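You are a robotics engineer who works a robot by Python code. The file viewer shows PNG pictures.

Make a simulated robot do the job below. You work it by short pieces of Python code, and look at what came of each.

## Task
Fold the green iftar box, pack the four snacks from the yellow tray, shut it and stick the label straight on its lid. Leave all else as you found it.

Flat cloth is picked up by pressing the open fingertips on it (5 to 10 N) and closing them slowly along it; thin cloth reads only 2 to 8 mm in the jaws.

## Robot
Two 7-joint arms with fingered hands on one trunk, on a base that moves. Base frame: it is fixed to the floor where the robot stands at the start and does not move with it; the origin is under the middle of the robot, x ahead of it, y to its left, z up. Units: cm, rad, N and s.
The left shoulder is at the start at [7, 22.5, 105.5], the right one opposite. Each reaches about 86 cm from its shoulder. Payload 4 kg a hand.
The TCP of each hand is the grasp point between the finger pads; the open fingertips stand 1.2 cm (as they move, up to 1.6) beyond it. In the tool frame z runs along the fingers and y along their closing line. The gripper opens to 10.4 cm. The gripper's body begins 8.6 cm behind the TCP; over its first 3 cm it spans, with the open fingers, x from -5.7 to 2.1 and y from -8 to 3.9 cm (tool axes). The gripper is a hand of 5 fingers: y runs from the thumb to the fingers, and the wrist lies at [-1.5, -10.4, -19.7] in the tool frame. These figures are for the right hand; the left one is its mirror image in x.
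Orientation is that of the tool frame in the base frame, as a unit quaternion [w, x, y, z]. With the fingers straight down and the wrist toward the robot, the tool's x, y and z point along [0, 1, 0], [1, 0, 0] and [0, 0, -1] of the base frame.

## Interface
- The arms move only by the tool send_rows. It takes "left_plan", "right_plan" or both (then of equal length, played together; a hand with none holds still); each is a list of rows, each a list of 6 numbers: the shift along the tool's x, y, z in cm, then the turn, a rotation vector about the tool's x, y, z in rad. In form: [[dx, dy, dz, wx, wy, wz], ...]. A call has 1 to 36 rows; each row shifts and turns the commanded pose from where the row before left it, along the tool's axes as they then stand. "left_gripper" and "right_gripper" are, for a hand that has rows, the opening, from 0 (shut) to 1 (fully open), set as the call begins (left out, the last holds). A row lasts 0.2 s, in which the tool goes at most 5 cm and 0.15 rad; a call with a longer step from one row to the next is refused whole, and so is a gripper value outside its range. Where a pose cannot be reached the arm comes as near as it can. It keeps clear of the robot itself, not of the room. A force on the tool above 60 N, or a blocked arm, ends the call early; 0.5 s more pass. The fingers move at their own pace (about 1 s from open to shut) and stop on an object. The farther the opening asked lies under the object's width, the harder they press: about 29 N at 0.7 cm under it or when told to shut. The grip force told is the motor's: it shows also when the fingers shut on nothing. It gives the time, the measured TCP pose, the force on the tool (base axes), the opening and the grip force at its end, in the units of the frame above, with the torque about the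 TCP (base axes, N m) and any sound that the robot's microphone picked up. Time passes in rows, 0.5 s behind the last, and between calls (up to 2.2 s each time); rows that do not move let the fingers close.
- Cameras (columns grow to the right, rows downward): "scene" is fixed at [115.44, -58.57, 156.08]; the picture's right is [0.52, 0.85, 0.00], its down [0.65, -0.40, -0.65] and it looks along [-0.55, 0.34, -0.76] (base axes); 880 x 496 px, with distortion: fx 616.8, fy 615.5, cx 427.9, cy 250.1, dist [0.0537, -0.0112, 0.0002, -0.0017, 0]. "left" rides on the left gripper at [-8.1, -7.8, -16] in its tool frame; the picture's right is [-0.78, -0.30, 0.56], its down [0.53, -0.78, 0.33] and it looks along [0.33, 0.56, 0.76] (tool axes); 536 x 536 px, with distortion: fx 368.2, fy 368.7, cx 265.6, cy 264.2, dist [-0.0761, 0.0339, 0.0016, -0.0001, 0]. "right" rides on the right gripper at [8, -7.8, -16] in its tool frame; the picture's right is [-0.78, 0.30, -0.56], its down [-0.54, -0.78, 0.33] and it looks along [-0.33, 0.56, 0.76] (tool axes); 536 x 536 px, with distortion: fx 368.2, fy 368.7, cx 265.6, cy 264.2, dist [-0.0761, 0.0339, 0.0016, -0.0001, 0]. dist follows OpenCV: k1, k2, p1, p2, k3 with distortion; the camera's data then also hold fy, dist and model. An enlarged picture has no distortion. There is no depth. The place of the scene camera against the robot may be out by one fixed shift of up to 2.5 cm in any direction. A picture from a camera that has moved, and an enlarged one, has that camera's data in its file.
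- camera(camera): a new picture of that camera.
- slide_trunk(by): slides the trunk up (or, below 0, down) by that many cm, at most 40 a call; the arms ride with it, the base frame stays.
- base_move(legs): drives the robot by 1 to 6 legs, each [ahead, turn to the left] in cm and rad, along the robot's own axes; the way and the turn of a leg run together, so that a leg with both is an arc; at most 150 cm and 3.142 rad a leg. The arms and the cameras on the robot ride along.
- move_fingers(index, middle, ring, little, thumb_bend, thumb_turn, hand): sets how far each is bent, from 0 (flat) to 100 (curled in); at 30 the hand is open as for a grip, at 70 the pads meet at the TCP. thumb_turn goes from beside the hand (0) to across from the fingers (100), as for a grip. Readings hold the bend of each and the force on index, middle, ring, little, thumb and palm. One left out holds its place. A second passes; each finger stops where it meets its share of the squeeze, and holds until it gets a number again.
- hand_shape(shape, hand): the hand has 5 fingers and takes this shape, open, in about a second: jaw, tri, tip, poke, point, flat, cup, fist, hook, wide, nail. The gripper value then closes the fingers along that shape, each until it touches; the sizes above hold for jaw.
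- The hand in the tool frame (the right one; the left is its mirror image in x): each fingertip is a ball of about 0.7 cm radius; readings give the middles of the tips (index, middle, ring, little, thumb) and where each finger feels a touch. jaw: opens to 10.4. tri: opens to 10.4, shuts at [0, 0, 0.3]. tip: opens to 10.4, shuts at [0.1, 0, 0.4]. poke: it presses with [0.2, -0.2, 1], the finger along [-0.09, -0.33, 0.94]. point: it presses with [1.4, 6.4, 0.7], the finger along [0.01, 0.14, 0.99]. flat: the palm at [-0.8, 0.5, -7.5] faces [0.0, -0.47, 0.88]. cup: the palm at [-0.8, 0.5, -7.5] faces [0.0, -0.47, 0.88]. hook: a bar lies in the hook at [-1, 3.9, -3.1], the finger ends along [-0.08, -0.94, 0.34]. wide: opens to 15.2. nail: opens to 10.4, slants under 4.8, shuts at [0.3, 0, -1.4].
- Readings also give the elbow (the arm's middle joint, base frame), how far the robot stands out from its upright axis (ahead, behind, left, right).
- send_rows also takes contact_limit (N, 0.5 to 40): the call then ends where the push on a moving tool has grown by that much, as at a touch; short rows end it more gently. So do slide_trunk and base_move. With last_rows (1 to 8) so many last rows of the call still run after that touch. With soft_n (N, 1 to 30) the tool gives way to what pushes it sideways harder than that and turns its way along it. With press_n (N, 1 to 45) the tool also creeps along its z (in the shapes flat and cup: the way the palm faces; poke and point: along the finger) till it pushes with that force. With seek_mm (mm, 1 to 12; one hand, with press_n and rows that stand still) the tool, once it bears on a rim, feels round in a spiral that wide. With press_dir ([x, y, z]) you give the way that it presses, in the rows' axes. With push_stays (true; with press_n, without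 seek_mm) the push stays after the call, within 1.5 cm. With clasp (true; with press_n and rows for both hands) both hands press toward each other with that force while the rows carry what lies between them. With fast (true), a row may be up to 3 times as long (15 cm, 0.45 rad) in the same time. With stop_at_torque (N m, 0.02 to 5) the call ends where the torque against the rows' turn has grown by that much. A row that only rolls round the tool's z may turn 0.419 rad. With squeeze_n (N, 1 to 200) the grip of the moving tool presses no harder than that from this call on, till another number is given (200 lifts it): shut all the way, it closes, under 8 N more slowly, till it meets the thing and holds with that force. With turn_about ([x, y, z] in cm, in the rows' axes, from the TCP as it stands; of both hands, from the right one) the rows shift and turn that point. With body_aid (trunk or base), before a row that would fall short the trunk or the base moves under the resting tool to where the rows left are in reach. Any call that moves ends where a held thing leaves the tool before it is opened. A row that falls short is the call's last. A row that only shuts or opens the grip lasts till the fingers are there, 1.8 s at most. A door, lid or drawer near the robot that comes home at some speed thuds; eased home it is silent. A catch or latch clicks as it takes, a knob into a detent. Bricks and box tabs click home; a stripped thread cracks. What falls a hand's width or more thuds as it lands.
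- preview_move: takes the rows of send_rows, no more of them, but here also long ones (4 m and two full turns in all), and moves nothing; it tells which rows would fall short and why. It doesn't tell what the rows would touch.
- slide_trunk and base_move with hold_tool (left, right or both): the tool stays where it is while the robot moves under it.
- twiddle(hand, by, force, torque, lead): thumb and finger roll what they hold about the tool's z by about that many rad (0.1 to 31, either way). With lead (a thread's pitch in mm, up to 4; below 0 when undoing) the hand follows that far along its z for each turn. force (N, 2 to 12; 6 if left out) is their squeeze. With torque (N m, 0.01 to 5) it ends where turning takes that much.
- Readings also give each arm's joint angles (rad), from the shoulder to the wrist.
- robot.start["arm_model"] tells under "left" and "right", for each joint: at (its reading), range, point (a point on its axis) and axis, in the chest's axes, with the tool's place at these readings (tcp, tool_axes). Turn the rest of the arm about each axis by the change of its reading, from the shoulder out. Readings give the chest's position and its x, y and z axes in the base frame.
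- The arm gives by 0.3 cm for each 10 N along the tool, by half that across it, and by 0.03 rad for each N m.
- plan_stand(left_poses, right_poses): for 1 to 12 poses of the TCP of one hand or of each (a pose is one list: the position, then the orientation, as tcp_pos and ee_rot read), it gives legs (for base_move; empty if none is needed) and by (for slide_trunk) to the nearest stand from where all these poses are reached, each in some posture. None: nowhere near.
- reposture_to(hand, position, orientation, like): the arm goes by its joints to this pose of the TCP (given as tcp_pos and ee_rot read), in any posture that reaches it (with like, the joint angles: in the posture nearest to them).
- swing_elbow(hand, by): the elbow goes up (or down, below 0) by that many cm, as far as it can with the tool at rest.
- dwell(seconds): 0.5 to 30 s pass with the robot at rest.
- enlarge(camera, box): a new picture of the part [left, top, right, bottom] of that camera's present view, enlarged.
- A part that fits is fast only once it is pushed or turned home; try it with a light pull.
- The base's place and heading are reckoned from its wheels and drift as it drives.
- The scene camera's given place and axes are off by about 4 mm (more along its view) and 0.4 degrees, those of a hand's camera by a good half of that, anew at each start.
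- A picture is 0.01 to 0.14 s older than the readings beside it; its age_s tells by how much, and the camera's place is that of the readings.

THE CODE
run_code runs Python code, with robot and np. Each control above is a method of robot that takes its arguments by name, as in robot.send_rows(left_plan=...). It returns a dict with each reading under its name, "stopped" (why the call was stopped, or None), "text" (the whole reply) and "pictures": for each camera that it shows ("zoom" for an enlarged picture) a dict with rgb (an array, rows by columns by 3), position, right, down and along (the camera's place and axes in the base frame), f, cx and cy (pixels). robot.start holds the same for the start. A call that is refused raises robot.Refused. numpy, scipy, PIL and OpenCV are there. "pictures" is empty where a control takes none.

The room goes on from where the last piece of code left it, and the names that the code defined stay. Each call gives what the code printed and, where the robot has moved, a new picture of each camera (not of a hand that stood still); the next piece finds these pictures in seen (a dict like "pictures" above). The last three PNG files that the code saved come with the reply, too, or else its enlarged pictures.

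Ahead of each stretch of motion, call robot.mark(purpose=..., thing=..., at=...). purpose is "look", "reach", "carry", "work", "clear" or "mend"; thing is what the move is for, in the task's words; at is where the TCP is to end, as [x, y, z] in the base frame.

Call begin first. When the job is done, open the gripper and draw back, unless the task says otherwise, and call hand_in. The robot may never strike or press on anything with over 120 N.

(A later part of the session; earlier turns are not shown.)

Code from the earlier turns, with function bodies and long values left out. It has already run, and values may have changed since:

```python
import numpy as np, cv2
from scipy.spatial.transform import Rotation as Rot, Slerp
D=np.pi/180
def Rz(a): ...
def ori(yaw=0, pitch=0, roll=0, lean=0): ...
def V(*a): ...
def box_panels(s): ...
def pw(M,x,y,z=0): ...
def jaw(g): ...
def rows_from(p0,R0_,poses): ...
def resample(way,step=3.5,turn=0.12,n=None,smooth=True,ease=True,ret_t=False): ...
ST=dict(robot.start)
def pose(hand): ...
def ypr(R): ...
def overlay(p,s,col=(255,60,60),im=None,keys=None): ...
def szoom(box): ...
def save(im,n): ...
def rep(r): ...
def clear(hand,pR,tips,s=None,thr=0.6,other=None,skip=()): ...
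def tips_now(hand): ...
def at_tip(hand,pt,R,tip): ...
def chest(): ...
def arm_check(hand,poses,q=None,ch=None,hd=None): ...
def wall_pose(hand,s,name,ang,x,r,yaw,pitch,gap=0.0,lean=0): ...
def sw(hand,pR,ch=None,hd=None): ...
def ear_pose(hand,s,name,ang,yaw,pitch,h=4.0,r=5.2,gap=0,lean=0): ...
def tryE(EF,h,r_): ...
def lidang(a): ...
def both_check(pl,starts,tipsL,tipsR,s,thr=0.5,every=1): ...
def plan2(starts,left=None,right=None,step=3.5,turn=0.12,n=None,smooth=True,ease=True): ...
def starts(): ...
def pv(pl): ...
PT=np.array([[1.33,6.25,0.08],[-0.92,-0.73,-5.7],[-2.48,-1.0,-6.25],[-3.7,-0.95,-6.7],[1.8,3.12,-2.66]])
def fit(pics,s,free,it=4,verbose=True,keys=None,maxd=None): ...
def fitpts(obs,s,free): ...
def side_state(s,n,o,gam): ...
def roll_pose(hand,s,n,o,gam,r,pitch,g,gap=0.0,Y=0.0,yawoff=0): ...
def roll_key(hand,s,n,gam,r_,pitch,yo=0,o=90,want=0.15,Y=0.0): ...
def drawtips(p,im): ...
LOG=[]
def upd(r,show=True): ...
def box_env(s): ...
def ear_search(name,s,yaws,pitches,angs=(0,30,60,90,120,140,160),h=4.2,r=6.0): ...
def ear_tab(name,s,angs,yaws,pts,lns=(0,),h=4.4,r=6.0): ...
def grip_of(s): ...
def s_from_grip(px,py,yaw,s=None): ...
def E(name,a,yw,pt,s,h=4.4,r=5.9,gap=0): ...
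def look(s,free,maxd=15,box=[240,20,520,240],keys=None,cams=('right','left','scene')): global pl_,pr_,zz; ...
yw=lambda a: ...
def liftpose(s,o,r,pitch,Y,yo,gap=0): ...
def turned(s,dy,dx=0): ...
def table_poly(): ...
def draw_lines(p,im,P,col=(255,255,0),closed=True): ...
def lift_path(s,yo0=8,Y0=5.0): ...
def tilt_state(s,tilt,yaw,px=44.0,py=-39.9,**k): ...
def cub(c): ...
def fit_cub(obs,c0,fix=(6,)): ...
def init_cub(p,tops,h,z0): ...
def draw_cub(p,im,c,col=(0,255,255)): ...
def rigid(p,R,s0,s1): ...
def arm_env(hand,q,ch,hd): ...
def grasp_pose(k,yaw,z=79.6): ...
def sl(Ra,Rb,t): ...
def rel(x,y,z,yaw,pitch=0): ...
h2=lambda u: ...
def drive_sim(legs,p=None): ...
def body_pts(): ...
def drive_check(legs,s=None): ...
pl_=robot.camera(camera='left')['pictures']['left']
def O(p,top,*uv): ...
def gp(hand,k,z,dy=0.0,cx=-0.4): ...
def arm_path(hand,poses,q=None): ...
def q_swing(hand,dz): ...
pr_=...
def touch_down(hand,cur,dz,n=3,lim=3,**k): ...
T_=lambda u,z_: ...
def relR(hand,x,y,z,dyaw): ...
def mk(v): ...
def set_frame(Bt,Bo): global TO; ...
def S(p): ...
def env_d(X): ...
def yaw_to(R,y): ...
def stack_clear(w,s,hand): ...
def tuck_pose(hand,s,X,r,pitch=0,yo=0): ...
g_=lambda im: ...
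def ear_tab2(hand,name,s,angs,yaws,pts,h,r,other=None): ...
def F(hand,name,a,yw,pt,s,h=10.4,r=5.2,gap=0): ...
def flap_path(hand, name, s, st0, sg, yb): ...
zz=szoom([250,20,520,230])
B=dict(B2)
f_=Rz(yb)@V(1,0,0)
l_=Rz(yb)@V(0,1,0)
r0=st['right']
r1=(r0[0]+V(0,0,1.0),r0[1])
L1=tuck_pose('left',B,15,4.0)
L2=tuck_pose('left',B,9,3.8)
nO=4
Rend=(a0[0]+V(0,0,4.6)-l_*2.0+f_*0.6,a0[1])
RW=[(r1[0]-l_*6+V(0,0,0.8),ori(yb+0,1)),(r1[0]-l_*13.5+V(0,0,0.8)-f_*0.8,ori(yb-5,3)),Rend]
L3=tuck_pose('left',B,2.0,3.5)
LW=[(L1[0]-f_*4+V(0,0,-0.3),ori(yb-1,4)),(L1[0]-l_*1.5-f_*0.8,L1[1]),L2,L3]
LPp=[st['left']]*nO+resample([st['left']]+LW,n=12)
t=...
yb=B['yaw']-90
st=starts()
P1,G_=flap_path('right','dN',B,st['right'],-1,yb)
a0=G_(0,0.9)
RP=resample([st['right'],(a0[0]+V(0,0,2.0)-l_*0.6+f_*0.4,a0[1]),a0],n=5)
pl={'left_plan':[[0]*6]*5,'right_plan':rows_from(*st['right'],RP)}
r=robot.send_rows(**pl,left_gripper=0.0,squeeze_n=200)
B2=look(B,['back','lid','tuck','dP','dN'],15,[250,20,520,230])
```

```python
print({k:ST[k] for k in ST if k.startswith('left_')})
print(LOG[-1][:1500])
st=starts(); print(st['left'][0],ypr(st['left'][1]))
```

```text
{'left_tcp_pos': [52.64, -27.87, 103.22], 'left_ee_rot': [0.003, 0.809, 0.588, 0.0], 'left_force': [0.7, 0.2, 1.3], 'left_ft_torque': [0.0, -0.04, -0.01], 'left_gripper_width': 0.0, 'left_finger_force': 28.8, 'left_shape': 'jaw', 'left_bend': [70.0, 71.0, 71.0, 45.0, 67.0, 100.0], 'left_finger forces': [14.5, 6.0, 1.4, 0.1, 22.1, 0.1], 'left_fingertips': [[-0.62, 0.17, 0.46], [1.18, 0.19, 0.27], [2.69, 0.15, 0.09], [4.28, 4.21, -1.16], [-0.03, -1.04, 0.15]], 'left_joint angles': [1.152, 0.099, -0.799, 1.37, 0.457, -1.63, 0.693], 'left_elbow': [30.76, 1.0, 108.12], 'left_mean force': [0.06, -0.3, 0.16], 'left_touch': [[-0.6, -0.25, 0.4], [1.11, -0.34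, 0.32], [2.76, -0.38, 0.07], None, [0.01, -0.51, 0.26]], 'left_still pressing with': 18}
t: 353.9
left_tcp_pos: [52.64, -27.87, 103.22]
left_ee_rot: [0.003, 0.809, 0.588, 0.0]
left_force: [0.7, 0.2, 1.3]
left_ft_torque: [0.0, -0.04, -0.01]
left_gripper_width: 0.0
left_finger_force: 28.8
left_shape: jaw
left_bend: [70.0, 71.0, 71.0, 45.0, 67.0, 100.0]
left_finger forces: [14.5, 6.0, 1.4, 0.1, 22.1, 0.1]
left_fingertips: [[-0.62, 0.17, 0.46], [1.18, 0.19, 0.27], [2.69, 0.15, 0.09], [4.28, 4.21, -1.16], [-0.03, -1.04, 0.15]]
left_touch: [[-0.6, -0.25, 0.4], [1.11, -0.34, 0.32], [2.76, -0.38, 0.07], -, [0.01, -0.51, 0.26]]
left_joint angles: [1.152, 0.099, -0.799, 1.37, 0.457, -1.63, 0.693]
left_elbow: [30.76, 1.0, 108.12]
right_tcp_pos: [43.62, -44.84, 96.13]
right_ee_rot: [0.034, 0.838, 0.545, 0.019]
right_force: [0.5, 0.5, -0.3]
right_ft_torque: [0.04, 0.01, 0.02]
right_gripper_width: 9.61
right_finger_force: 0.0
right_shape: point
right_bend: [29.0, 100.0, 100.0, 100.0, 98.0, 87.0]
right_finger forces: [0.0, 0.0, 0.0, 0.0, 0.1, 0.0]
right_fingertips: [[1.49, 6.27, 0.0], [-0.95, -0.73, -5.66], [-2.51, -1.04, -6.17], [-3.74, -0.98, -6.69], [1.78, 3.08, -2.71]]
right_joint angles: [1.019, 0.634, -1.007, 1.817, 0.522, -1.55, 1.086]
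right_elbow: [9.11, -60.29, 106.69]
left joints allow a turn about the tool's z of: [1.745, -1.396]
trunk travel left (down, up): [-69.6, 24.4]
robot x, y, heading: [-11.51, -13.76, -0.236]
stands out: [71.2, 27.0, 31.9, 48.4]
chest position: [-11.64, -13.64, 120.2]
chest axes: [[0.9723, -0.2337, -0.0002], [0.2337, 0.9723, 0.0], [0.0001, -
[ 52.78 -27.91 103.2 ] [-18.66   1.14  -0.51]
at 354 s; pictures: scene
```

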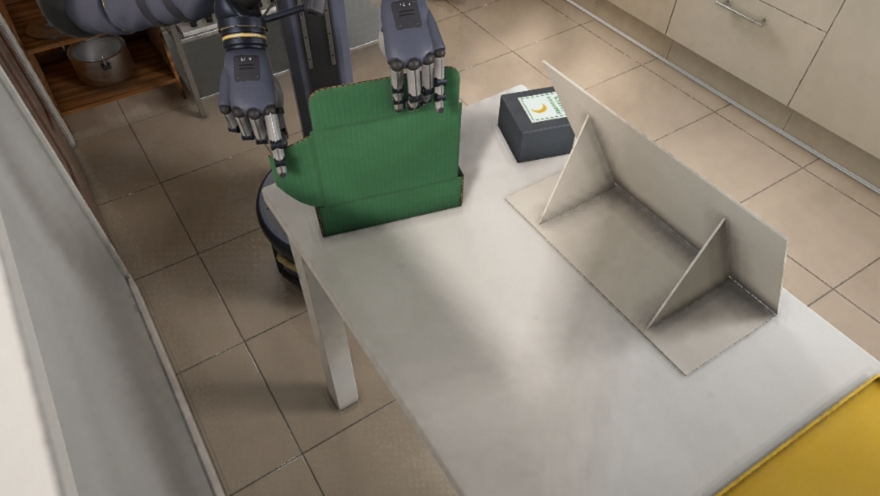

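```python
touch_down('left',st['left'],0.9,n=3,lim=8)
B.update(back=87.0,lid=1.6,tuck=-2,y=-27.8)
st=starts()
P1,G_=flap_path('right','dN',B,st['right'],-1,yb)
angs=[8,20,33,47,61,75,89,103,117,130,142]
RP=[G_(a) for a in angs]
pl={'right_plan':rows_from(*st['right'],RP)}
print(np.abs(np.array(pl['right_plan'])).max(0))
for a in angs[::2]: print(a,clear('right',G_(a),PT,dict(B,dN=a),1.0,('left',pose('left'),jaw(0))))
if pv(pl) and ST['left_force'][2]>6:
    robot.mark(purpose='work',thing='right dust flap of the green iftar box (fold it in)',at=[float(v) for v in RP[-1][0]])
    r=robot.send_rows(**pl); upd(r); print(ST['left_force'])
    B2=look(dict(B,dN=142),['back','lid','tuck','dN'],15,[250,20,520,230])
```

```text
!! stopped in row 3 (left hand): the force on the tool changed by as much as was asked; the commanded pose now lies on the row's line, as far along as the tool got []
left touch: stopped in row 3 (left hand): the force on the tool changed by as much as was asked; the commanded pose now lies on the row's line, as far along as the tool got [52.84, -27.82, 103.32] [0.6, 1.8, 1.5] [15.9, 8.4, 3.7, 0.1, 27.4, 0.0]
[1.08 1.85 0.31 0.03 0.   0.02]
8 {'index/dN': -0.4, 'index_tip/dN': 0.0}
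33 {'index/dN': -0.4, 'index_tip/dN': 0.0}
61 {'index/dN': -0.4, 'index_tip/dN': 0.0}
89 {'index/dN': -0.2, 'index_tip/dN': 0.0}
117 {'index/dN': 0.0, 'index_tip/dN': 0.0}
142 {'index_tip/dN': 0.0, 'index/dN': 0.2}
preview: every row is in reach
at 355 s; pictures: scene
```

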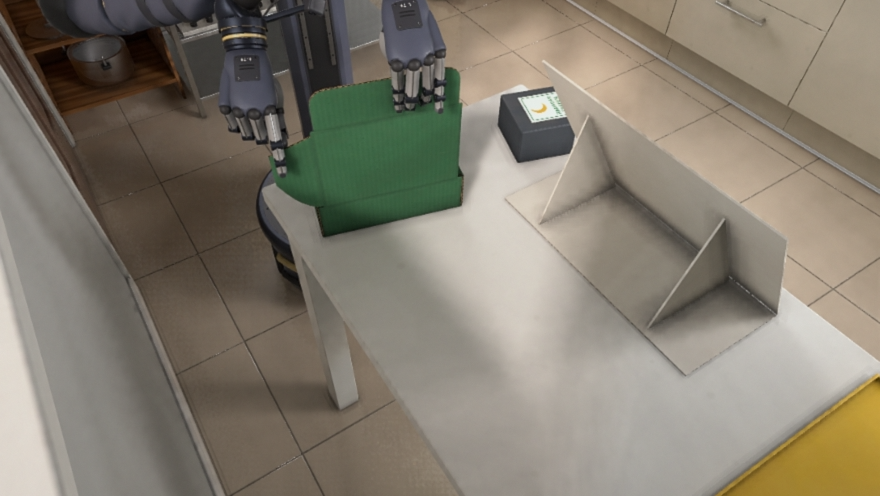

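```python
st=starts(); print(st['left'][0],ST['left_tcp_pos'])
Lp=(V(*st['left'][0][:2],ST['left_tcp_pos'][2]-0.65),st['left'][1])
RP=[G_(0,0.6),G_(0,0.3),G_(2)]+[G_(a) for a in angs]
LPp=[((st['left'][0]+Lp[0])/2,Lp[1])]+[Lp]*(len(RP)-1)
pl={'left_plan':rows_from(*st['left'],LPp),'right_plan':rows_from(*st['right'],RP)}
if pv(pl):
    robot.mark(purpose='work',thing='right dust flap of the green iftar box (fold it in)',at=[float(v) for v in RP[-1][0]])
    r=robot.send_rows(**pl); upd(r); print(ST['left_force'],ST['left_tcp_pos'])
    B2=look(dict(B,dN=142),['back','lid','tuck','dN'],15,[250,20,520,230])
```

```text
[ 52.78 -27.89 103.23] [52.84, -27.82, 103.32]
preview: every row is in reach
t 358.4 stopped: None
  right [39.81, -36.54, 94.37] ypl [-11.6  17.3  -0.3] F [-1.3, -1.5, -1.5] w 0.0 ff [1.7, 0.0, 0.0, 0.1, 0.0, 0.0] elb [6.93, -60.27, 103.51] q [0.885, 0.635, -1.131, 2.086, 0.208, -1.454, 1.173]
  >> left_touch: [[-0.59, -0.19, 0.42], [1.09, -0.28, 0.26], [2.78, -0.44, -0.06], -, [-0.04, -0.46, 0.2]] | right_touch: [[1.9, 6.56, 0.66], -, -, -, -]
[1.7, 2.8, 9.2] [52.89, -27.92, 103.24]
{'back': 86.95, 'lid': 1.32, 'tuck': 0.88, 'dN': 142.0} median err px 2.48 n 551
at 358 s; pictures: scene, right, a.png, b.png
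```

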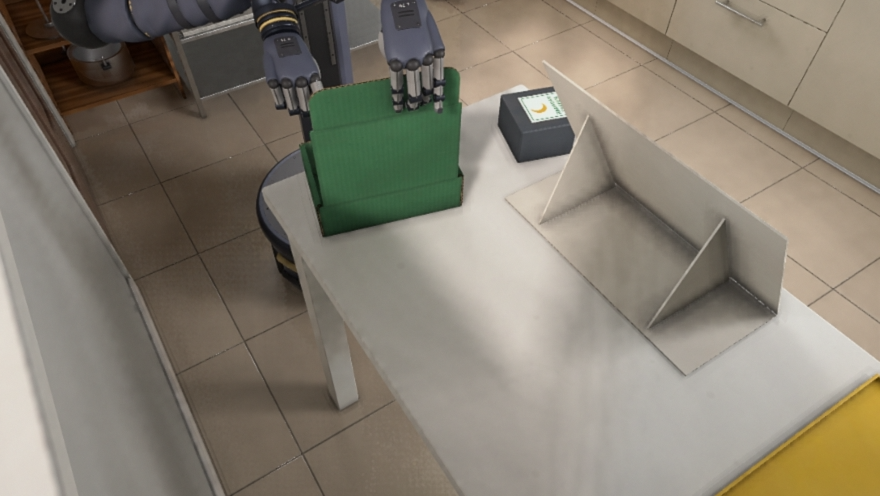

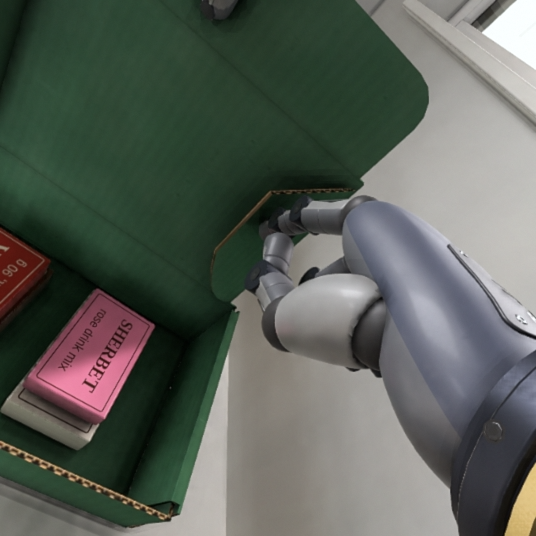

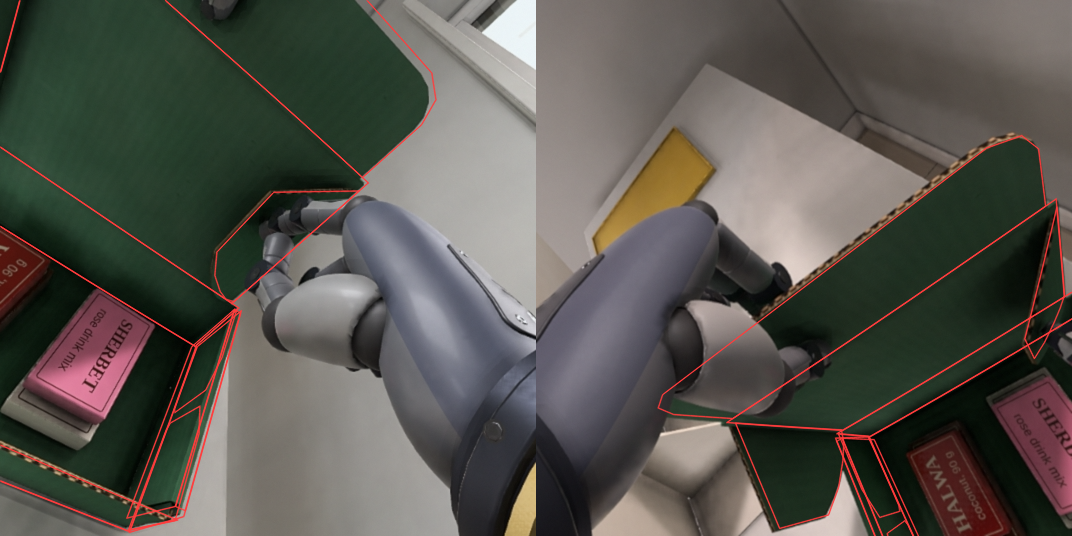

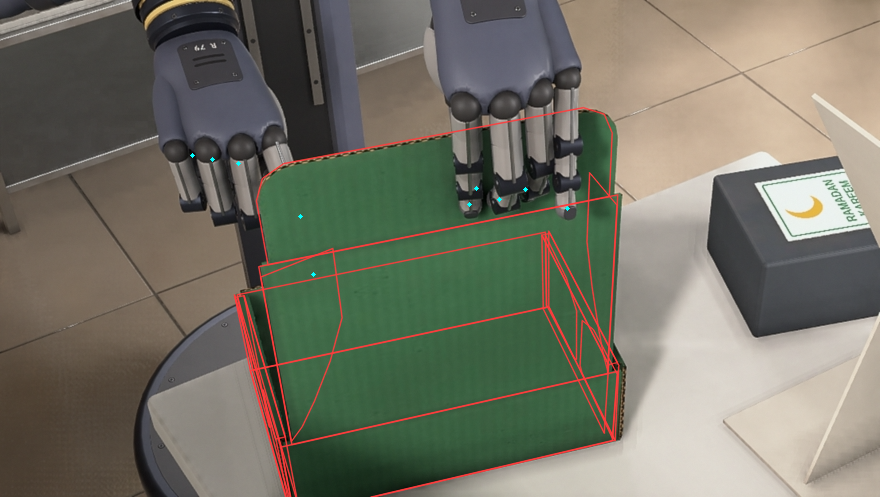

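```python
st=starts()
RP=[G_(153),G_(163),G_(172),G_(177),G_(157,dh=.4),G_(135,dh=1.2),G_(112,dh=2.2),G_(88,dh=3.6)]
pl={'right_plan':rows_from(*st['right'],RP)}
if pv(pl):
    robot.mark(purpose='work',thing='right dust flap of the green iftar box (crease it)',at=[float(v) for v in RP[-1][0]])
    r=robot.send_rows(**pl,contact_limit=4,last_rows=4); upd(r); print(ST['left_force'],ST['left_tcp_pos'])
    B2=look(dict(B,dN=90,y=-27.55),['back','lid','tuck','dN','dP'],15,[250,20,520,230])
```

```text
preview: every row is in reach
t 361.5 stopped: None
  right [39.09, -40.05, 98.49] ypl [-15.2  12.4   0.3] F [-0.6, 0.0, -0.9] w 0.0 ff [0.1, 0.0, 0.2, 0.0, 0.1, 0.1] elb [7.14, -61.44, 105.43] q [0.949, 0.682, -1.009, 2.105, 0.412, -1.562, 1.115]
  >> left_touch: [[-0.58, -0.24, 0.36], [1.06, -0.32, 0.29], [2.73, -0.39, -0.1], -, [-0.07, -0.53, 0.2]] | a touch in row 5; it went on from row 6
[0.7, 2.1, 4.0] [52.85, -27.98, 103.21]
{'back': 80.24, 'lid': 11.52, 'tuck': -4.89, 'dN': 92.06, 'dP': 81.76} median err px 1.45 n 494
at 362 s; pictures: scene, right, a.png, b.png
```

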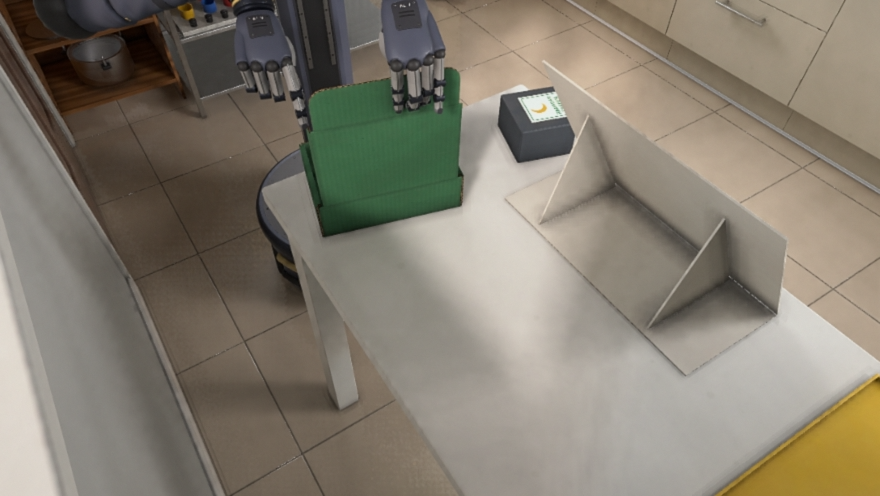

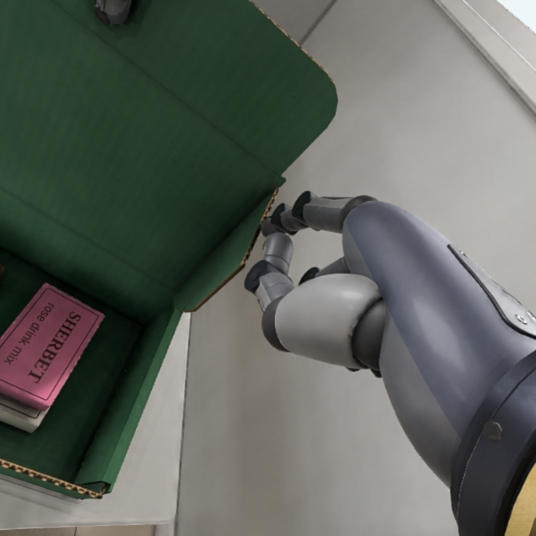

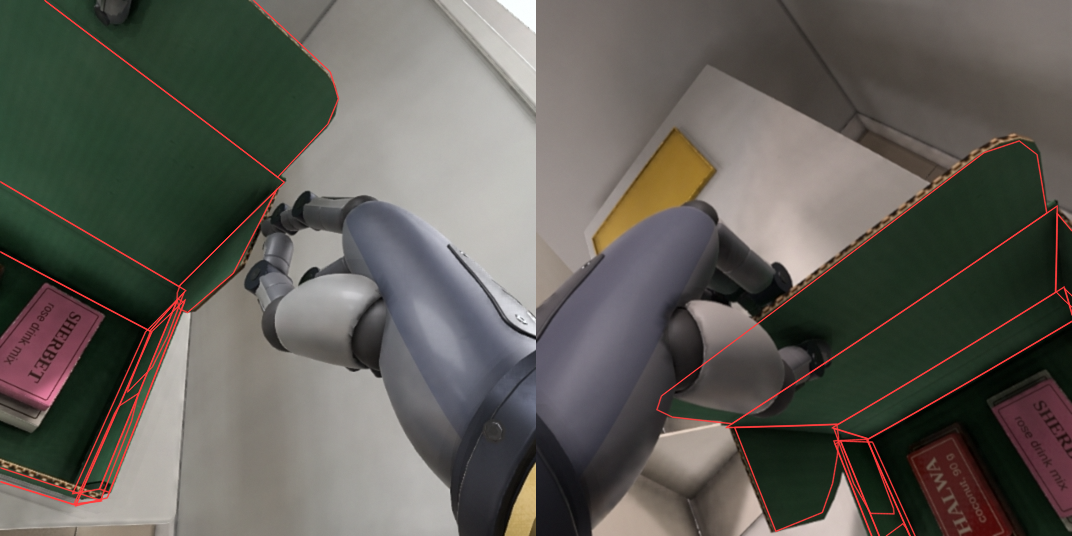

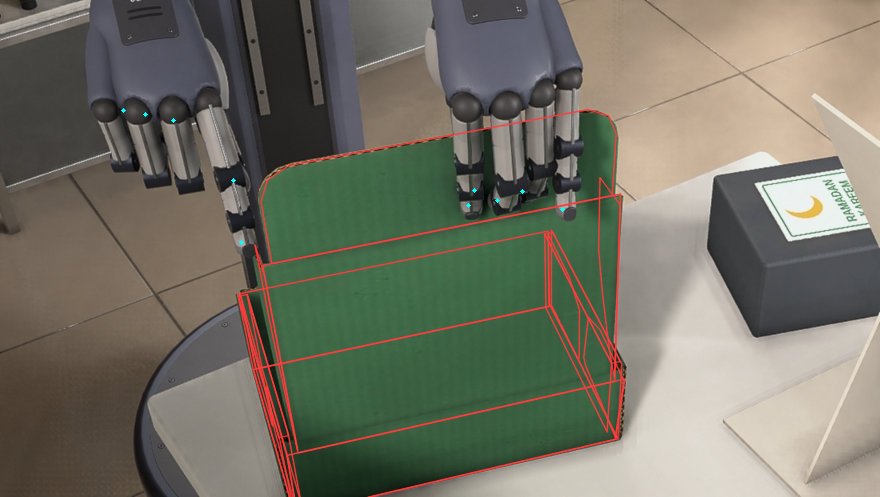

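```python
z1=szoom([295,140,365,245]); z2=szoom([425,140,495,220])
z3=robot.enlarge(camera='right',box=[80,200,280,400])['pictures']['zoom']
z4=robot.enlarge(camera='left',box=[220,380,376,536])['pictures']['zoom']
def hs(ims,h=520): return np.hstack([cv2.resize(i,(int(i.shape[1]*h/i.shape[0]),h),interpolation=cv2.INTER_AREA) for i in ims])
save(hs([z1['rgb'],z2['rgb']]),'a'); save(hs([z3['rgb'],z4['rgb']]),'b')
for pics in ([pr_],[zz],[pr_,pl_,zz]):
    t=fit(pics,B2,['x','y','yaw','back','lid','tuck','dN'],maxd=12)
print(LOG[-1][-900:])
```

```text
{'x': 44.09, 'y': -27.89, 'yaw': 75.65, 'back': 72.74, 'lid': 22.74, 'tuck': -4.88, 'dN': 89.83} median err px 0.38 n 147
{'x': 43.33, 'y': -27.63, 'yaw': 75.96, 'back': 83.44, 'lid': 5.01, 'tuck': 0.42, 'dN': 89.22} median err px 0.45 n 267
{'x': 43.39, 'y': -27.66, 'yaw': 76.21, 'back': 79.92, 'lid': 12.11, 'tuck': -4.52, 'dN': 92.27} median err px 1.07 n 497
09, -40.05, 98.49]
right_ee_rot: [0.084, 0.79, 0.604, 0.068]
right_force: [-0.6, 0.0, -0.9]
right_ft_torque: [0.04, 0.0, -0.01]
right_gripper_width: 0.0
right_finger_force: 0.1
right_shape: point
right_bend: [28.0, 100.0, 100.0, 100.0, 98.0, 87.0]
right_finger forces: [0.1, 0.0, 0.2, 0.0, 0.1, 0.1]
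right_fingertips: [[1.35, 6.27, -0.05], [-0.95, -0.73, -5.66], [-2.51, -1.04, -6.17], [-3.74, -0.98, -6.69], [1.78, 3.08, -2.71]]
right_joint angles: [0.949, 0.682, -1.009, 2.105, 0.412, -1.562, 1.115]
right_elbow: [7.14, -61.44, 105.43]
right joints allow a turn about the tool's z of: [1.745, -4.014]
a touch in row 5; it went on from row 6
trunk travel left (down, up): [-69.8, 24.2]
robot x, y, heading: [-11.51, -13.76, -0.236]
stands out: [71.3, 27.0, 31.9, 49.6]
chest position: [-11.69, -13.7, 120.31]
chest axes: [[0.9723, -0.2336, 0.0002], [0.2336, 0.9723, -0.0001], [-0.0002, 0.0002, 1.0]]
at 362 s; pictures: a.png, b.png
```

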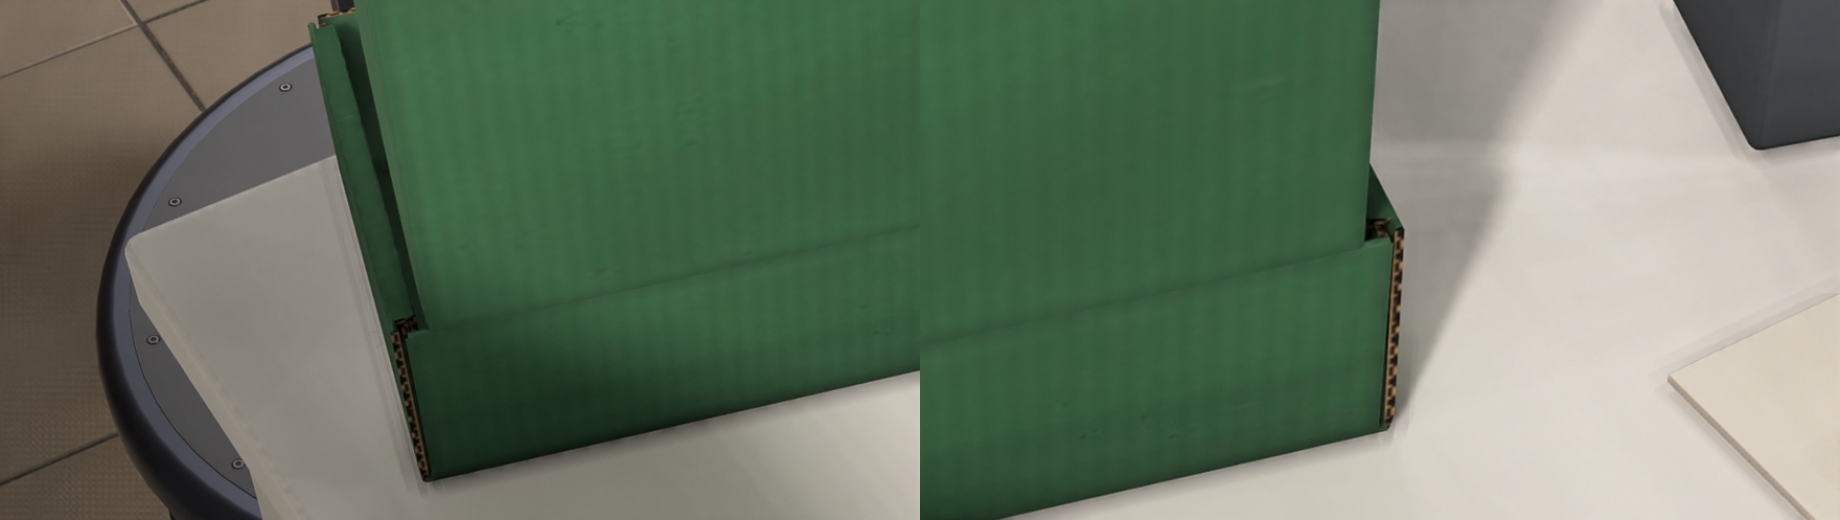

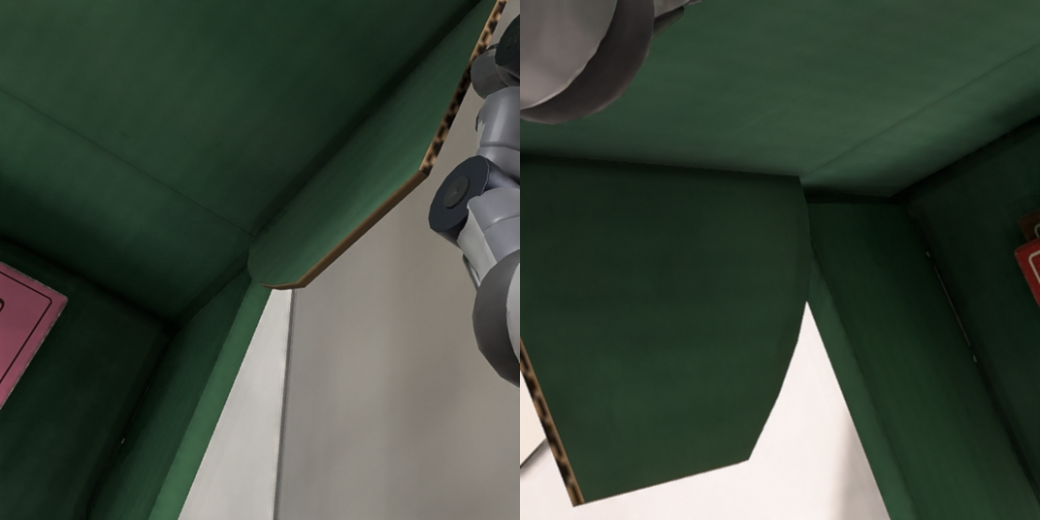

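```python
B.update(x=43.33,y=-27.6,yaw=75.9,back=86.5,lid=1.5,tuck=0,dN=90,dP=86); yb=B['yaw']-90
f_=Rz(yb)@V(1,0,0); l_=Rz(yb)@V(0,1,0); up=V(0,0,1)
st=starts(); pm,Rm=pose('left'); piv=V(0,-0.35,0.3); Pv=pm+Rm@piv
M=box_panels(B)['tuck'][0]; loc=np.linalg.inv(M)@np.r_[Pv,1]; print('pivot in tuck frame',loc, 'cmd',st['left'][0],ypr(st['left'][1]))
Xp,rp=-loc[0],loc[1]; RL0=Rm.copy()
def LS(op,th,back=87.5,s=None): return dict(s or B,back=back,lid=180-op-back,tuck=th)
def pinch(op,th,p,back=87.5,dz=0):
    M=box_panels(LS(op,th,back))['tuck'][0]; R=Rot.from_rotvec(-l_*p*D).as_matrix()@RL0
    return pw(M,-Xp,rp,0)-R@piv-V(0,0,dz),R
def holdp(op,u=9,X=-6,gap=0,yr=55,p=10,back=88.5):
    M=box_panels(LS(op,0,back))['lid'][0]; return at_tip('right',pw(M,-X,u,-(0.85+gap)),ori(yb+yr,p),PT[0])
print(pinch(92,0,0,86.5)[0],pm)
seq=[(92,0,0),(92,4,8),(92,9,16),(92,15,24),(92,22,32),(92,30,40),(92,38,48),(92,46,56),(92,55,63),(92,64,70),(92,74,76),(92,84,81),(92,94,85),(92,103,88)]
for op,th,p in seq[1::2]+[(80,90,88),(65,72,88),(52,58,88),(40,46,88)]:
    w=pinch(op,th,p); print(op,th,p,w[0].round(1),sw('left',w),clear('left',w,np.array(ST['left_fingertips'])*[-1,1,1] if False else jaw(0),LS(op,th),1.2,skip=('tuck',)))
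for op in (40,30,20,0):
    w=holdp(op); print(op,w[0].round(1),sw('right',w),clear('right',w,PT,LS(op,46),1.5,('left',pinch(40,46,88),jaw(0))))
Wait=at_tip('right',holdp(40)[0]+holdp(40)[1]@PT[0]-l_*11+up*4,ori(yb+40,10),PT[0]); print(Wait[0])
for op in (92,70,55,40): print(op,clear('right',Wait,PT,LS(op,60),3,('left',pinch(op,60,88),jaw(0))))
print(arm_path('left',[pinch(*a) for a in seq[1::2]+[(80,90,88),(65,72,88),(52,58,88),(40,46,88)]]))
print(arm_path('right',[st['right'],Wait,holdp(40),holdp(20),holdp(0)]))
```

```text
pivot in tuck frame [-1.97  2.08 -0.03  1.  ] cmd [ 52.92 -27.97 103.14] [-18.02   1.21  -0.72]
[ 52.83 -27.97 103.21] [ 52.85 -27.98 103.21]
92 4 8 [ 52.5 -27.9 103.3] 49.3 {}
92 15 24 [ 52.  -27.8 103.3] 44.9 {}
92 30 40 [ 51.4 -27.6 103.1] 42.4 {}
92 46 56 [ 50.8 -27.5 102.8] 42.5 {}
92 64 70 [ 50.4 -27.4 102.2] 44.7 {}
92 84 81 [ 50.1 -27.3 101.5] 47.7 {}
92 103 88 [ 50.  -27.3 100.8] 50.3 {'thumb_tip/lid': 1.2}
80 90 88 [ 46.9 -26.5 100.6] 48.1 {}
65 72 88 [ 43.2 -25.6  99.5] 46.3 {}
52 58 88 [ 40.3 -24.8  97.7] 45.7 {}
40 46 88 [ 38.  -24.3  95.5] 46.0 {}
40 [ 39.8 -38.9  90.9] 43.9 {'thumb/dN': -1.0, 'thumb/lid': -0.9, 'index_tip/lid': -0.0, 'thumb_tip/lid': 0.0, 'thumb/tuck': 0.3, 'index/lid': 0.4, 'middle/lid': 0.9, 'middle/dN': 0.9}
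30 [ 38.8 -38.6  89.7] 43.2 {'thumb/lid': -0.4, 'thumb/dN': -0.3, 'index_tip/lid': -0.0, 'thumb/tuck': 0.4, 'index/lid': 0.5, 'thumb_tip/lid': 0.6, 'middle/lid': 1.4, 'middle/dN': 1.4}
20 [ 38.  -38.4  88.3] 42.9 {'index_tip/lid': -0.0, 'thumb/lid': 0.3, 'thumb/dN': 0.5, 'index/lid': 0.6, 'thumb/tuck': 1.1, 'thumb_tip/lid': 1.2}
0 [ 37.2 -38.2  85.3] 43.3 {'index_tip/lid': 0.0, 'index/lid': 0.7}
[ 35.91 -48.4   94.88]
92 {}
70 {}
55 {}
40 {}
([(np.float64(0.0), 18.0, 117.7, 106.0, array([ 30.,   3., 106.])), (np.float64(0.0), 19.4, 122.5, 103.0, array([ 28.,   6., 103.])), (np.float64(0.0), 21.4, 126.0, 100.0, array([ 26.,   8., 100.])), (np.float64(0.0), 23.2, 128.0, 98.0, array([24., 10., 98.])), (np.float64(0.0), 24.2, 128.4, 97.0, array([23., 11., 97.])), (np.float64(0.0), 24.2, 127.7, 94.0, array([23., 10., 97.])), (np.float64(0.0), 24.0, 126.7, 91.0, array([23.,  9., 97.])), (np.float64(0.0), 25.8, 129.8, 91.0, array([22., 11., 96.])), (np.float64(0.0), 28.2, 133.5, 90.0, array([21., 12., 95.])), (np.float64(0.0), 30.1, 136.4, 88.0, array([19., 13., 94.])), (np.float64(0.0), 31.8, 138.6, 86.0, array([18., 13., 93.]))], array([ 0.52,  0.38, -1.47,  1.66, -1.68, -1.44,  1.82]))
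([(np.float64(0.0), 42.8, 132.9, 106.0, array([  7., -61., 106.])), (np.float64(0.0), 57.3, 133.8, 108.0, array([ -4., -67., 108.])), (np.float64(0.0), 48.0, 127.6, 104.0, array([  3., -63., 104.])), (np.float64(0.0), 48.4, 129.4, 103.0, array([  1., -63., 103.])), (np.float64(0.0), 48.6, 130.2, 102.0, array([  0., -63., 102.]))], array([ 0.69,  0.8 , -0.93,  1.79,  1.17, -0.81, -0.24]))
at 362 s; pictures: scene
```

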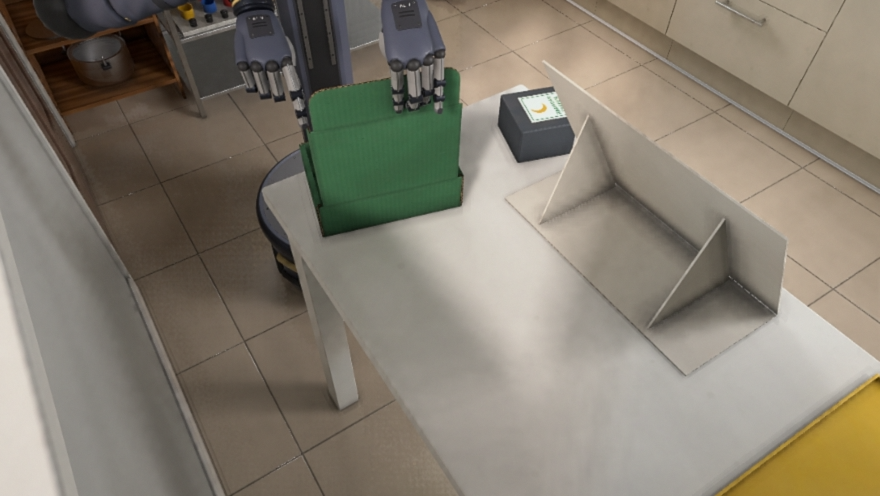

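```python
def holdp(op,u=9,X=-6,gap=0,yr=55,p=10,lean=0,back=88.5):
    M=box_panels(LS(op,0,back))['lid'][0]; return at_tip('right',pw(M,-X,u,-(0.85+gap)),ori(yb+yr,p,0,lean),PT[0])
res=[]
for X in(-7,-8.5):
  for u in (8,10):
    for yr in (45,60,75):
        for p in (0,10,20):
            for lean in (-20,0,20):
                w=holdp(42,u,X,0,yr,p,lean); c=clear('right',w,PT,LS(42,46),5,('left',pinch(42,46,88),jaw(0)))
                c={k:v for k,v in c.items() if not k.startswith('index')}
                m=min(c.values()) if c else 5
                if m>=1.0:
                    a=arm_path('right',[st['right'],w])[0][-1]
                    res.append((m,X,u,yr,p,lean,float(a[0]),a[4].tolist(),sw('right',w)))
for r_ in sorted(res,reverse=True)[:40]: print(r_)
```

```text
(1.8, -8.5, 10, 75, 0, 20, 0.0, [12.0, -55.0, 103.0], 56.6)
(1.8, -8.5, 8, 75, 0, 20, 0.0, [13.0, -54.0, 104.0], 58.3)
(1.5, -7, 10, 75, 0, 20, 0.0, [13.0, -54.0, 103.0], 56.5)
(1.5, -7, 8, 75, 0, 20, 0.0, [14.0, -53.0, 104.0], 58.2)
(1.3, -8.5, 10, 75, 10, 20, 0.0, [10.0, -55.0, 101.0], 55.7)
(1.3, -8.5, 8, 75, 10, 20, 0.0, [11.0, -54.0, 101.0], 57.5)
(1.2, -8.5, 10, 60, 0, 20, 0.0, [8.0, -57.0, 101.0], 51.8)
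(1.2, -8.5, 8, 60, 0, 20, 0.0, [9.0, -57.0, 102.0], 53.5)
(1.1, -8.5, 10, 75, 0, 0, 0.0, [8.0, -59.0, 103.0], 49.9)
(1.1, -8.5, 8, 75, 0, 0, 0.0, [9.0, -58.0, 103.0], 51.6)
at 362 s; pictures: none, as the robot has not moved
```

```python
HP=dict(u=9,X=-8.3,yr=68,p=2,lean=14)
H35=holdp(35,**HP); print(clear('right',H35,PT,LS(35,42),2.0,('left',pinch(35,42,88),jaw(0))))
Wait=(H35[0]-l_*6.5+up*3.5,H35[1])
for op in (92,70,55,40): print(op,clear('right',Wait,PT,LS(op,60),2.5,('left',pinch(op,60,88),jaw(0))))
st=starts()
mid=(st['right'][0]-l_*5.0+up*0.8,ori(yb+12,9,0,3))
RP=resample([st['right'],mid,Wait],n=13)
LPp=[st['left']]*2+[pinch(92,th,p,86.5,dz=0.15+0.2*min(1,th/40)) for op,th,p in seq[1:]]
RP+=[RP[-1]]*(len(LPp)-len(RP))
pl={'left_plan':rows_from(*st['left'],LPp),'right_plan':rows_from(*st['right'],RP)}
print(np.linalg.norm(np.array(pl['left_plan'])[:,3:],axis=1).max(),np.linalg.norm(np.array(pl['right_plan'])[:,3:],axis=1).max())
ths=[0,0]+[a[1] for a in seq[1:]]
for i in range(len(LPp)):
    a=clear('left',LPp[i],jaw(0),LS(92,ths[i],86.5),1.0,('right',RP[i],PT),skip=('tuck',)); b=clear('right',RP[i],PT,LS(92,ths[i],86.5),1.0)
    if a or b: print(i,a,b)
pv(pl); print(arm_path('right',RP[::3])[0])
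```

```text
{'index_tip/lid': -0.0, 'index/lid': 0.6, 'thumb/lid': 1.5, 'thumb/dN': 1.5, 'thumb_tip/lid': 1.6, 'thumb_tip/dN': 1.6}
92 {}
70 {}
55 {}
40 {}
0.1396263401595466 0.10527780615539628
0 {} {'index_tip/dN': 0.9}
5 {'thumb_tip/lid': 1.0} {}
6 {'thumb_tip/lid': 1.0} {}
7 {'thumb_tip/lid': 1.0} {}
preview: every row is in reach
[(np.float64(0.0), 44.7, 133.2, 106.0, array([  6., -62., 106.])), (np.float64(0.0), 51.8, 132.7, 109.0, array([  1., -66., 109.])), (np.float64(0.0), 54.8, 129.7, 108.0, array([  1., -66., 108.])), (np.float64(0.0), 56.4, 125.5, 107.0, array([  3., -65., 107.])), (np.float64(0.0), 56.8, 121.4, 107.0, array([  6., -63., 107.]))]
at 362 s; pictures: scene
```

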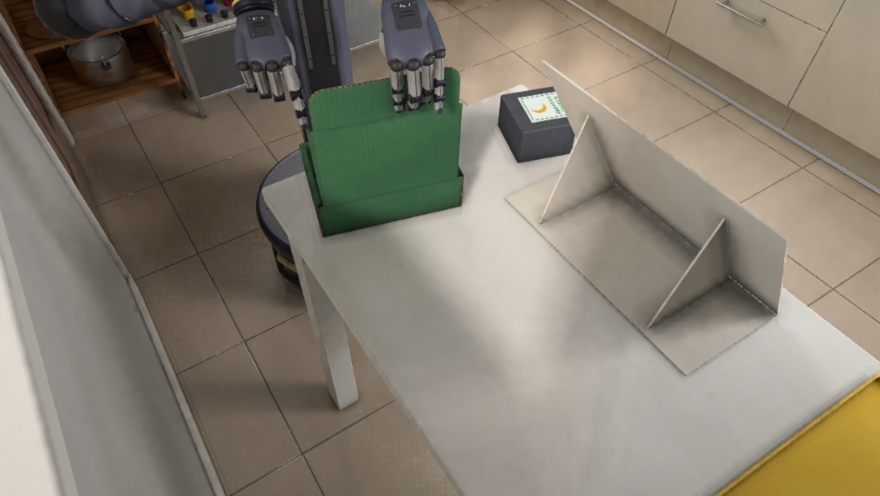

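```python
robot.mark(purpose='work',thing='front flap of the lid of the green iftar box (crease it)',at=[float(v) for v in LPp[-1][0]])
r=robot.send_rows(**pl); upd(r); print(ST['left_tcp_pos'],ypr(pose('left')[1]),ST['left_force'],ST['left_ft_torque'],ST['left_finger forces'],ST['left_gripper_width'],ST['left_elbow'])
B2=look(LS(92,95,86.5),['x','y','back','lid','tuck','dN','dP'],20,[250,20,520,230])
```

```text
t 365.8 stopped: None
  right [38.52, -48.24, 94.55] ypl [54.7  1.6 12.8] F [0.1, -0.4, -0.3] w 9.58 ff [0.0, 0.0, 0.1, 0.0, 0.0, 0.1] elb [6.32, -63.75, 108.74] q [1.038, 0.768, -0.901, 1.321, 1.751, -1.388, -0.724]
  >> left_touch: [[-0.59, -0.02, 0.31], [1.27, -0.23, 0.4], [2.6, -0.11, -0.15], -, [-0.02, -0.27, 0.21]]
[50.01, -27.24, 101.26] [-15.11  89.15   4.63] [-1.1, 1.8, 12.5] [0.07, -0.09, -0.05] [19.8, 10.2, 5.1, 0.1, 22.3, 0.1] 0.0 [22.17, 9.39, 95.6]
{'x': 43.34, 'y': -27.56, 'back': 85.92, 'lid': 4.01, 'tuck': 88.41, 'dN': 87.22, 'dP': 90.95} median err px 1.21 n 657
at 366 s; pictures: scene, right, left, a.png, b.png
```

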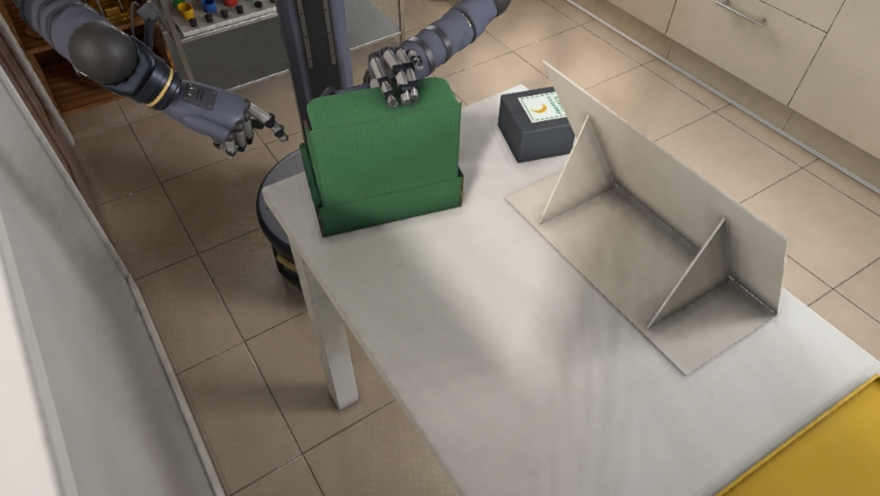

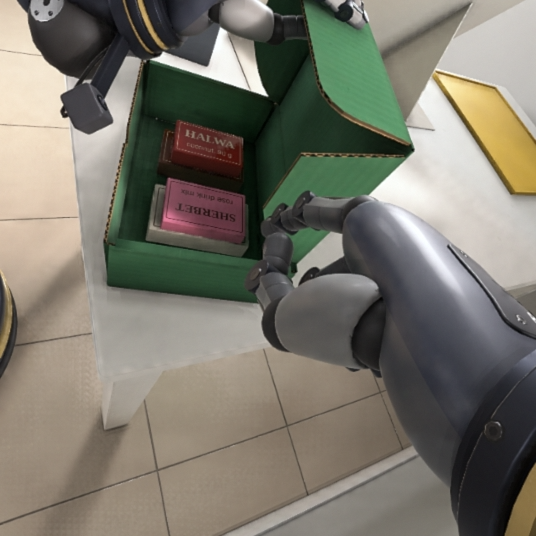

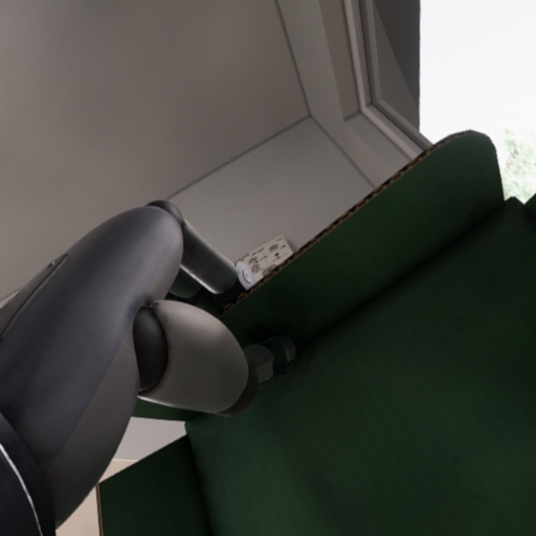

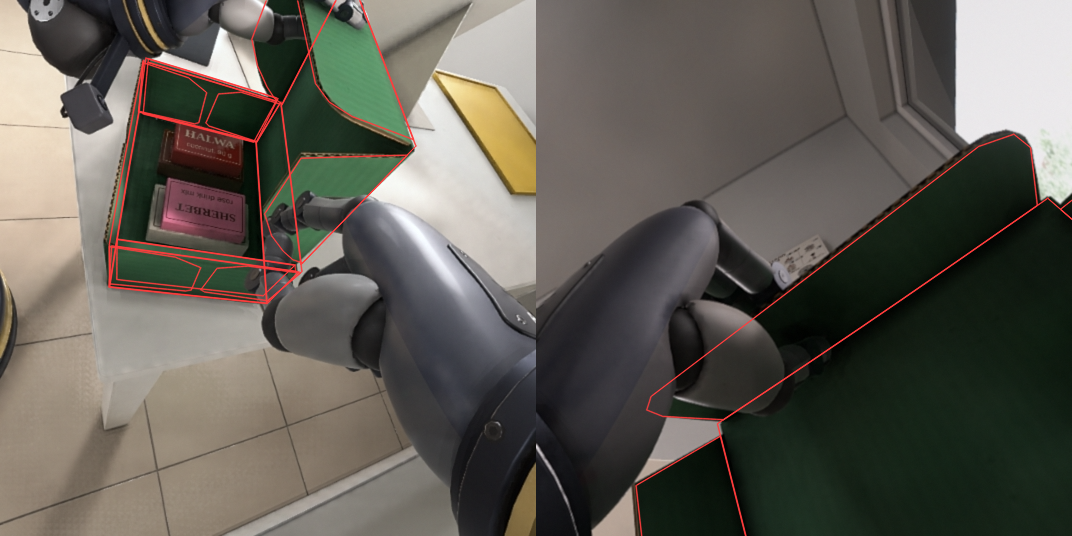

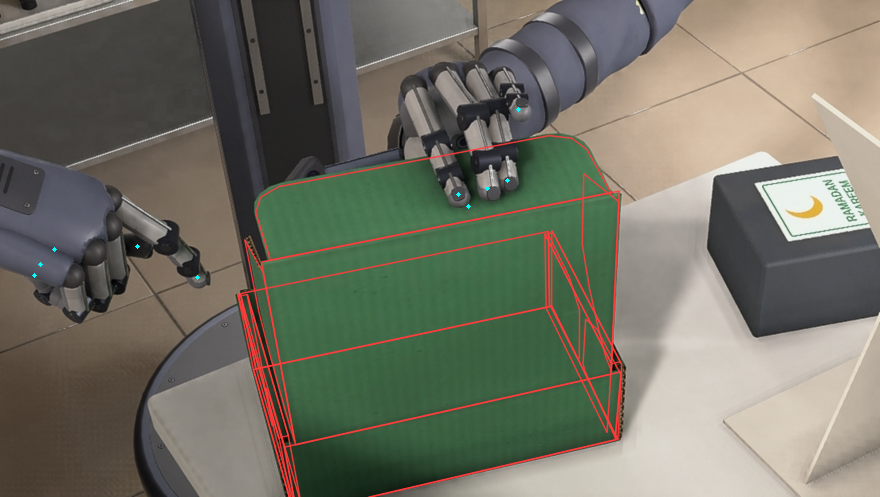

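```python
B.update(x=43.34,y=-27.58,dN=88,dP=89); rp=1.9; piv=V(0,-0.2,0.3)
st=starts(); print(st['left'][0],ypr(st['left'][1]))
seq2=[(91,100,95,0.55),(88,97,96,0.5),(83,90,95,0.45),(77,83,94,0.4),(71,76,93,0.3),(65,69,92,0.25),(59,62,91,0.2),(54,56,90,0.1)]
def pinch2(op,th,p,dr,back=87):
    w=pinch(op,th,p,back); return (w[0]-dr*(up*np.sin(op*D)-f_*np.cos(op*D)),w[1])
LPp=[pinch2(*a) for a in seq2]
for a,w in zip(seq2,LPp): print(a,w[0].round(2),clear('left',w,jaw(0),LS(a[0],a[1],87),2.0,('right',st['right'],PT),skip=('tuck',)))
pl={'left_plan':rows_from(*st['left'],LPp)}
if pv(pl):
    robot.mark(purpose='work',thing='lid of the green iftar box (fold it down)',at=[float(v) for v in LPp[-1][0]])
    r=robot.send_rows(**pl); upd(r); print(ST['left_tcp_pos'],ypr(pose('left')[1]),ST['left_force'],ST['left_ft_torque'],ST['left_finger forces'],ST['left_gripper_width'],ST['left_elbow'])
    B2=look(LS(54,56,88),['x','y','back','lid','tuck','dN','dP'],20,[250,20,520,230])
```

```text
[ 50.18 -27.33 100.49] [-13.97  87.49   3.31]
(91, 100, 95, 0.55) [ 49.97 -27.22 100.16] {'wrist/front': 0.9, 'thumb_tip/lid': 1.0, 'index_tip/lid': 1.1, 'middle_tip/lid': 1.1, 'ring_tip/lid': 1.5, 'thumb/lid': 1.6, 'index/lid': 1.7, 'middle/lid': 1.7}
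(88, 97, 96, 0.5) [ 49.21 -27.03 100.2 ] {'index_tip/lid': 1.0, 'thumb_tip/lid': 1.0, 'middle_tip/lid': 1.1, 'wrist/front': 1.2, 'ring_tip/lid': 1.5, 'thumb/lid': 1.6, 'index/lid': 1.7, 'middle/lid': 1.7}
(83, 90, 95, 0.45) [ 47.95 -26.71 100.21] {'index_tip/lid': 1.0, 'middle_tip/lid': 1.0, 'thumb_tip/lid': 1.1, 'ring_tip/lid': 1.5, 'index/lid': 1.7, 'thumb/lid': 1.7, 'middle/lid': 1.7}
(77, 83, 94, 0.4) [ 46.44 -26.34 100.03] {'index_tip/lid': 1.0, 'middle_tip/lid': 1.0, 'thumb_tip/lid': 1.2, 'ring_tip/lid': 1.4, 'index/lid': 1.6, 'middle/lid': 1.7, 'thumb/lid': 1.8}
(71, 76, 93, 0.3) [ 44.94 -25.96  99.73] {'index_tip/lid': 1.0, 'middle_tip/lid': 1.0, 'thumb_tip/lid': 1.2, 'ring_tip/lid': 1.4, 'index/lid': 1.6, 'middle/lid': 1.7, 'thumb/lid': 1.9}
(65, 69, 92, 0.25) [ 43.5  -25.6   99.22] {'index_tip/lid': 1.0, 'middle_tip/lid': 1.0, 'thumb_tip/lid': 1.2, 'ring_tip/lid': 1.5, 'index/lid': 1.7, 'middle/lid': 1.7, 'thumb/lid': 1.9}
(59, 62, 91, 0.2) [ 42.12 -25.25  98.56] {'index_tip/lid': 1.0, 'middle_tip/lid': 1.0, 'thumb_tip/lid': 1.2, 'ring_tip/lid': 1.5, 'index/lid': 1.7, 'middle/lid': 1.7, 'thumb/lid': 1.9}
(54, 56, 90, 0.1) [ 40.99 -24.97  97.95] {'index_tip/lid': 1.1, 'middle_tip/lid': 1.1, 'thumb_tip/lid': 1.2, 'ring_tip/lid': 1.6, 'index/lid': 1.8, 'middle/lid': 1.8, 'thumb/lid': 1.9}
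preview: every row is in reach
t 367.9 stopped: None
  right [38.56, -48.27, 94.54] ypl [54.7  1.6 12.8] F [1.3, -1.5, -0.7] w 9.58 ff [0.0, 0.1, 0.0, 0.0, 0.0, 0.0] elb [6.32, -63.75, 108.74] q [1.04, 0.768, -0.901, 1.323, 1.751, -1.388, -0.723]
  >> left_touch: [[-0.52, -0.1, 0.4], [0.96, -0.19, 0.48], [2.71, -0.4, -0.09], -, [-0.03, -0.39, 0.18]]
[40.77, -24.84, 98.07] [-16.08  92.05   5.56] [-3.6, -0.9, 5.5] [0.02, -0.08, 0.03] [19.3, 9.3, 2.6, 0.0, 25.7, 0.0] 0.0 [18.35, 13.2, 93.28]
{'x': 43.31, 'y': -27.52, 'back': 87.77, 'lid': 37.39, 'tuck': 61.9, 'dN': 87.94, 'dP': 93.27} median err px 0.99 n 624
at 368 s; pictures: scene, left, a.png, b.png
```

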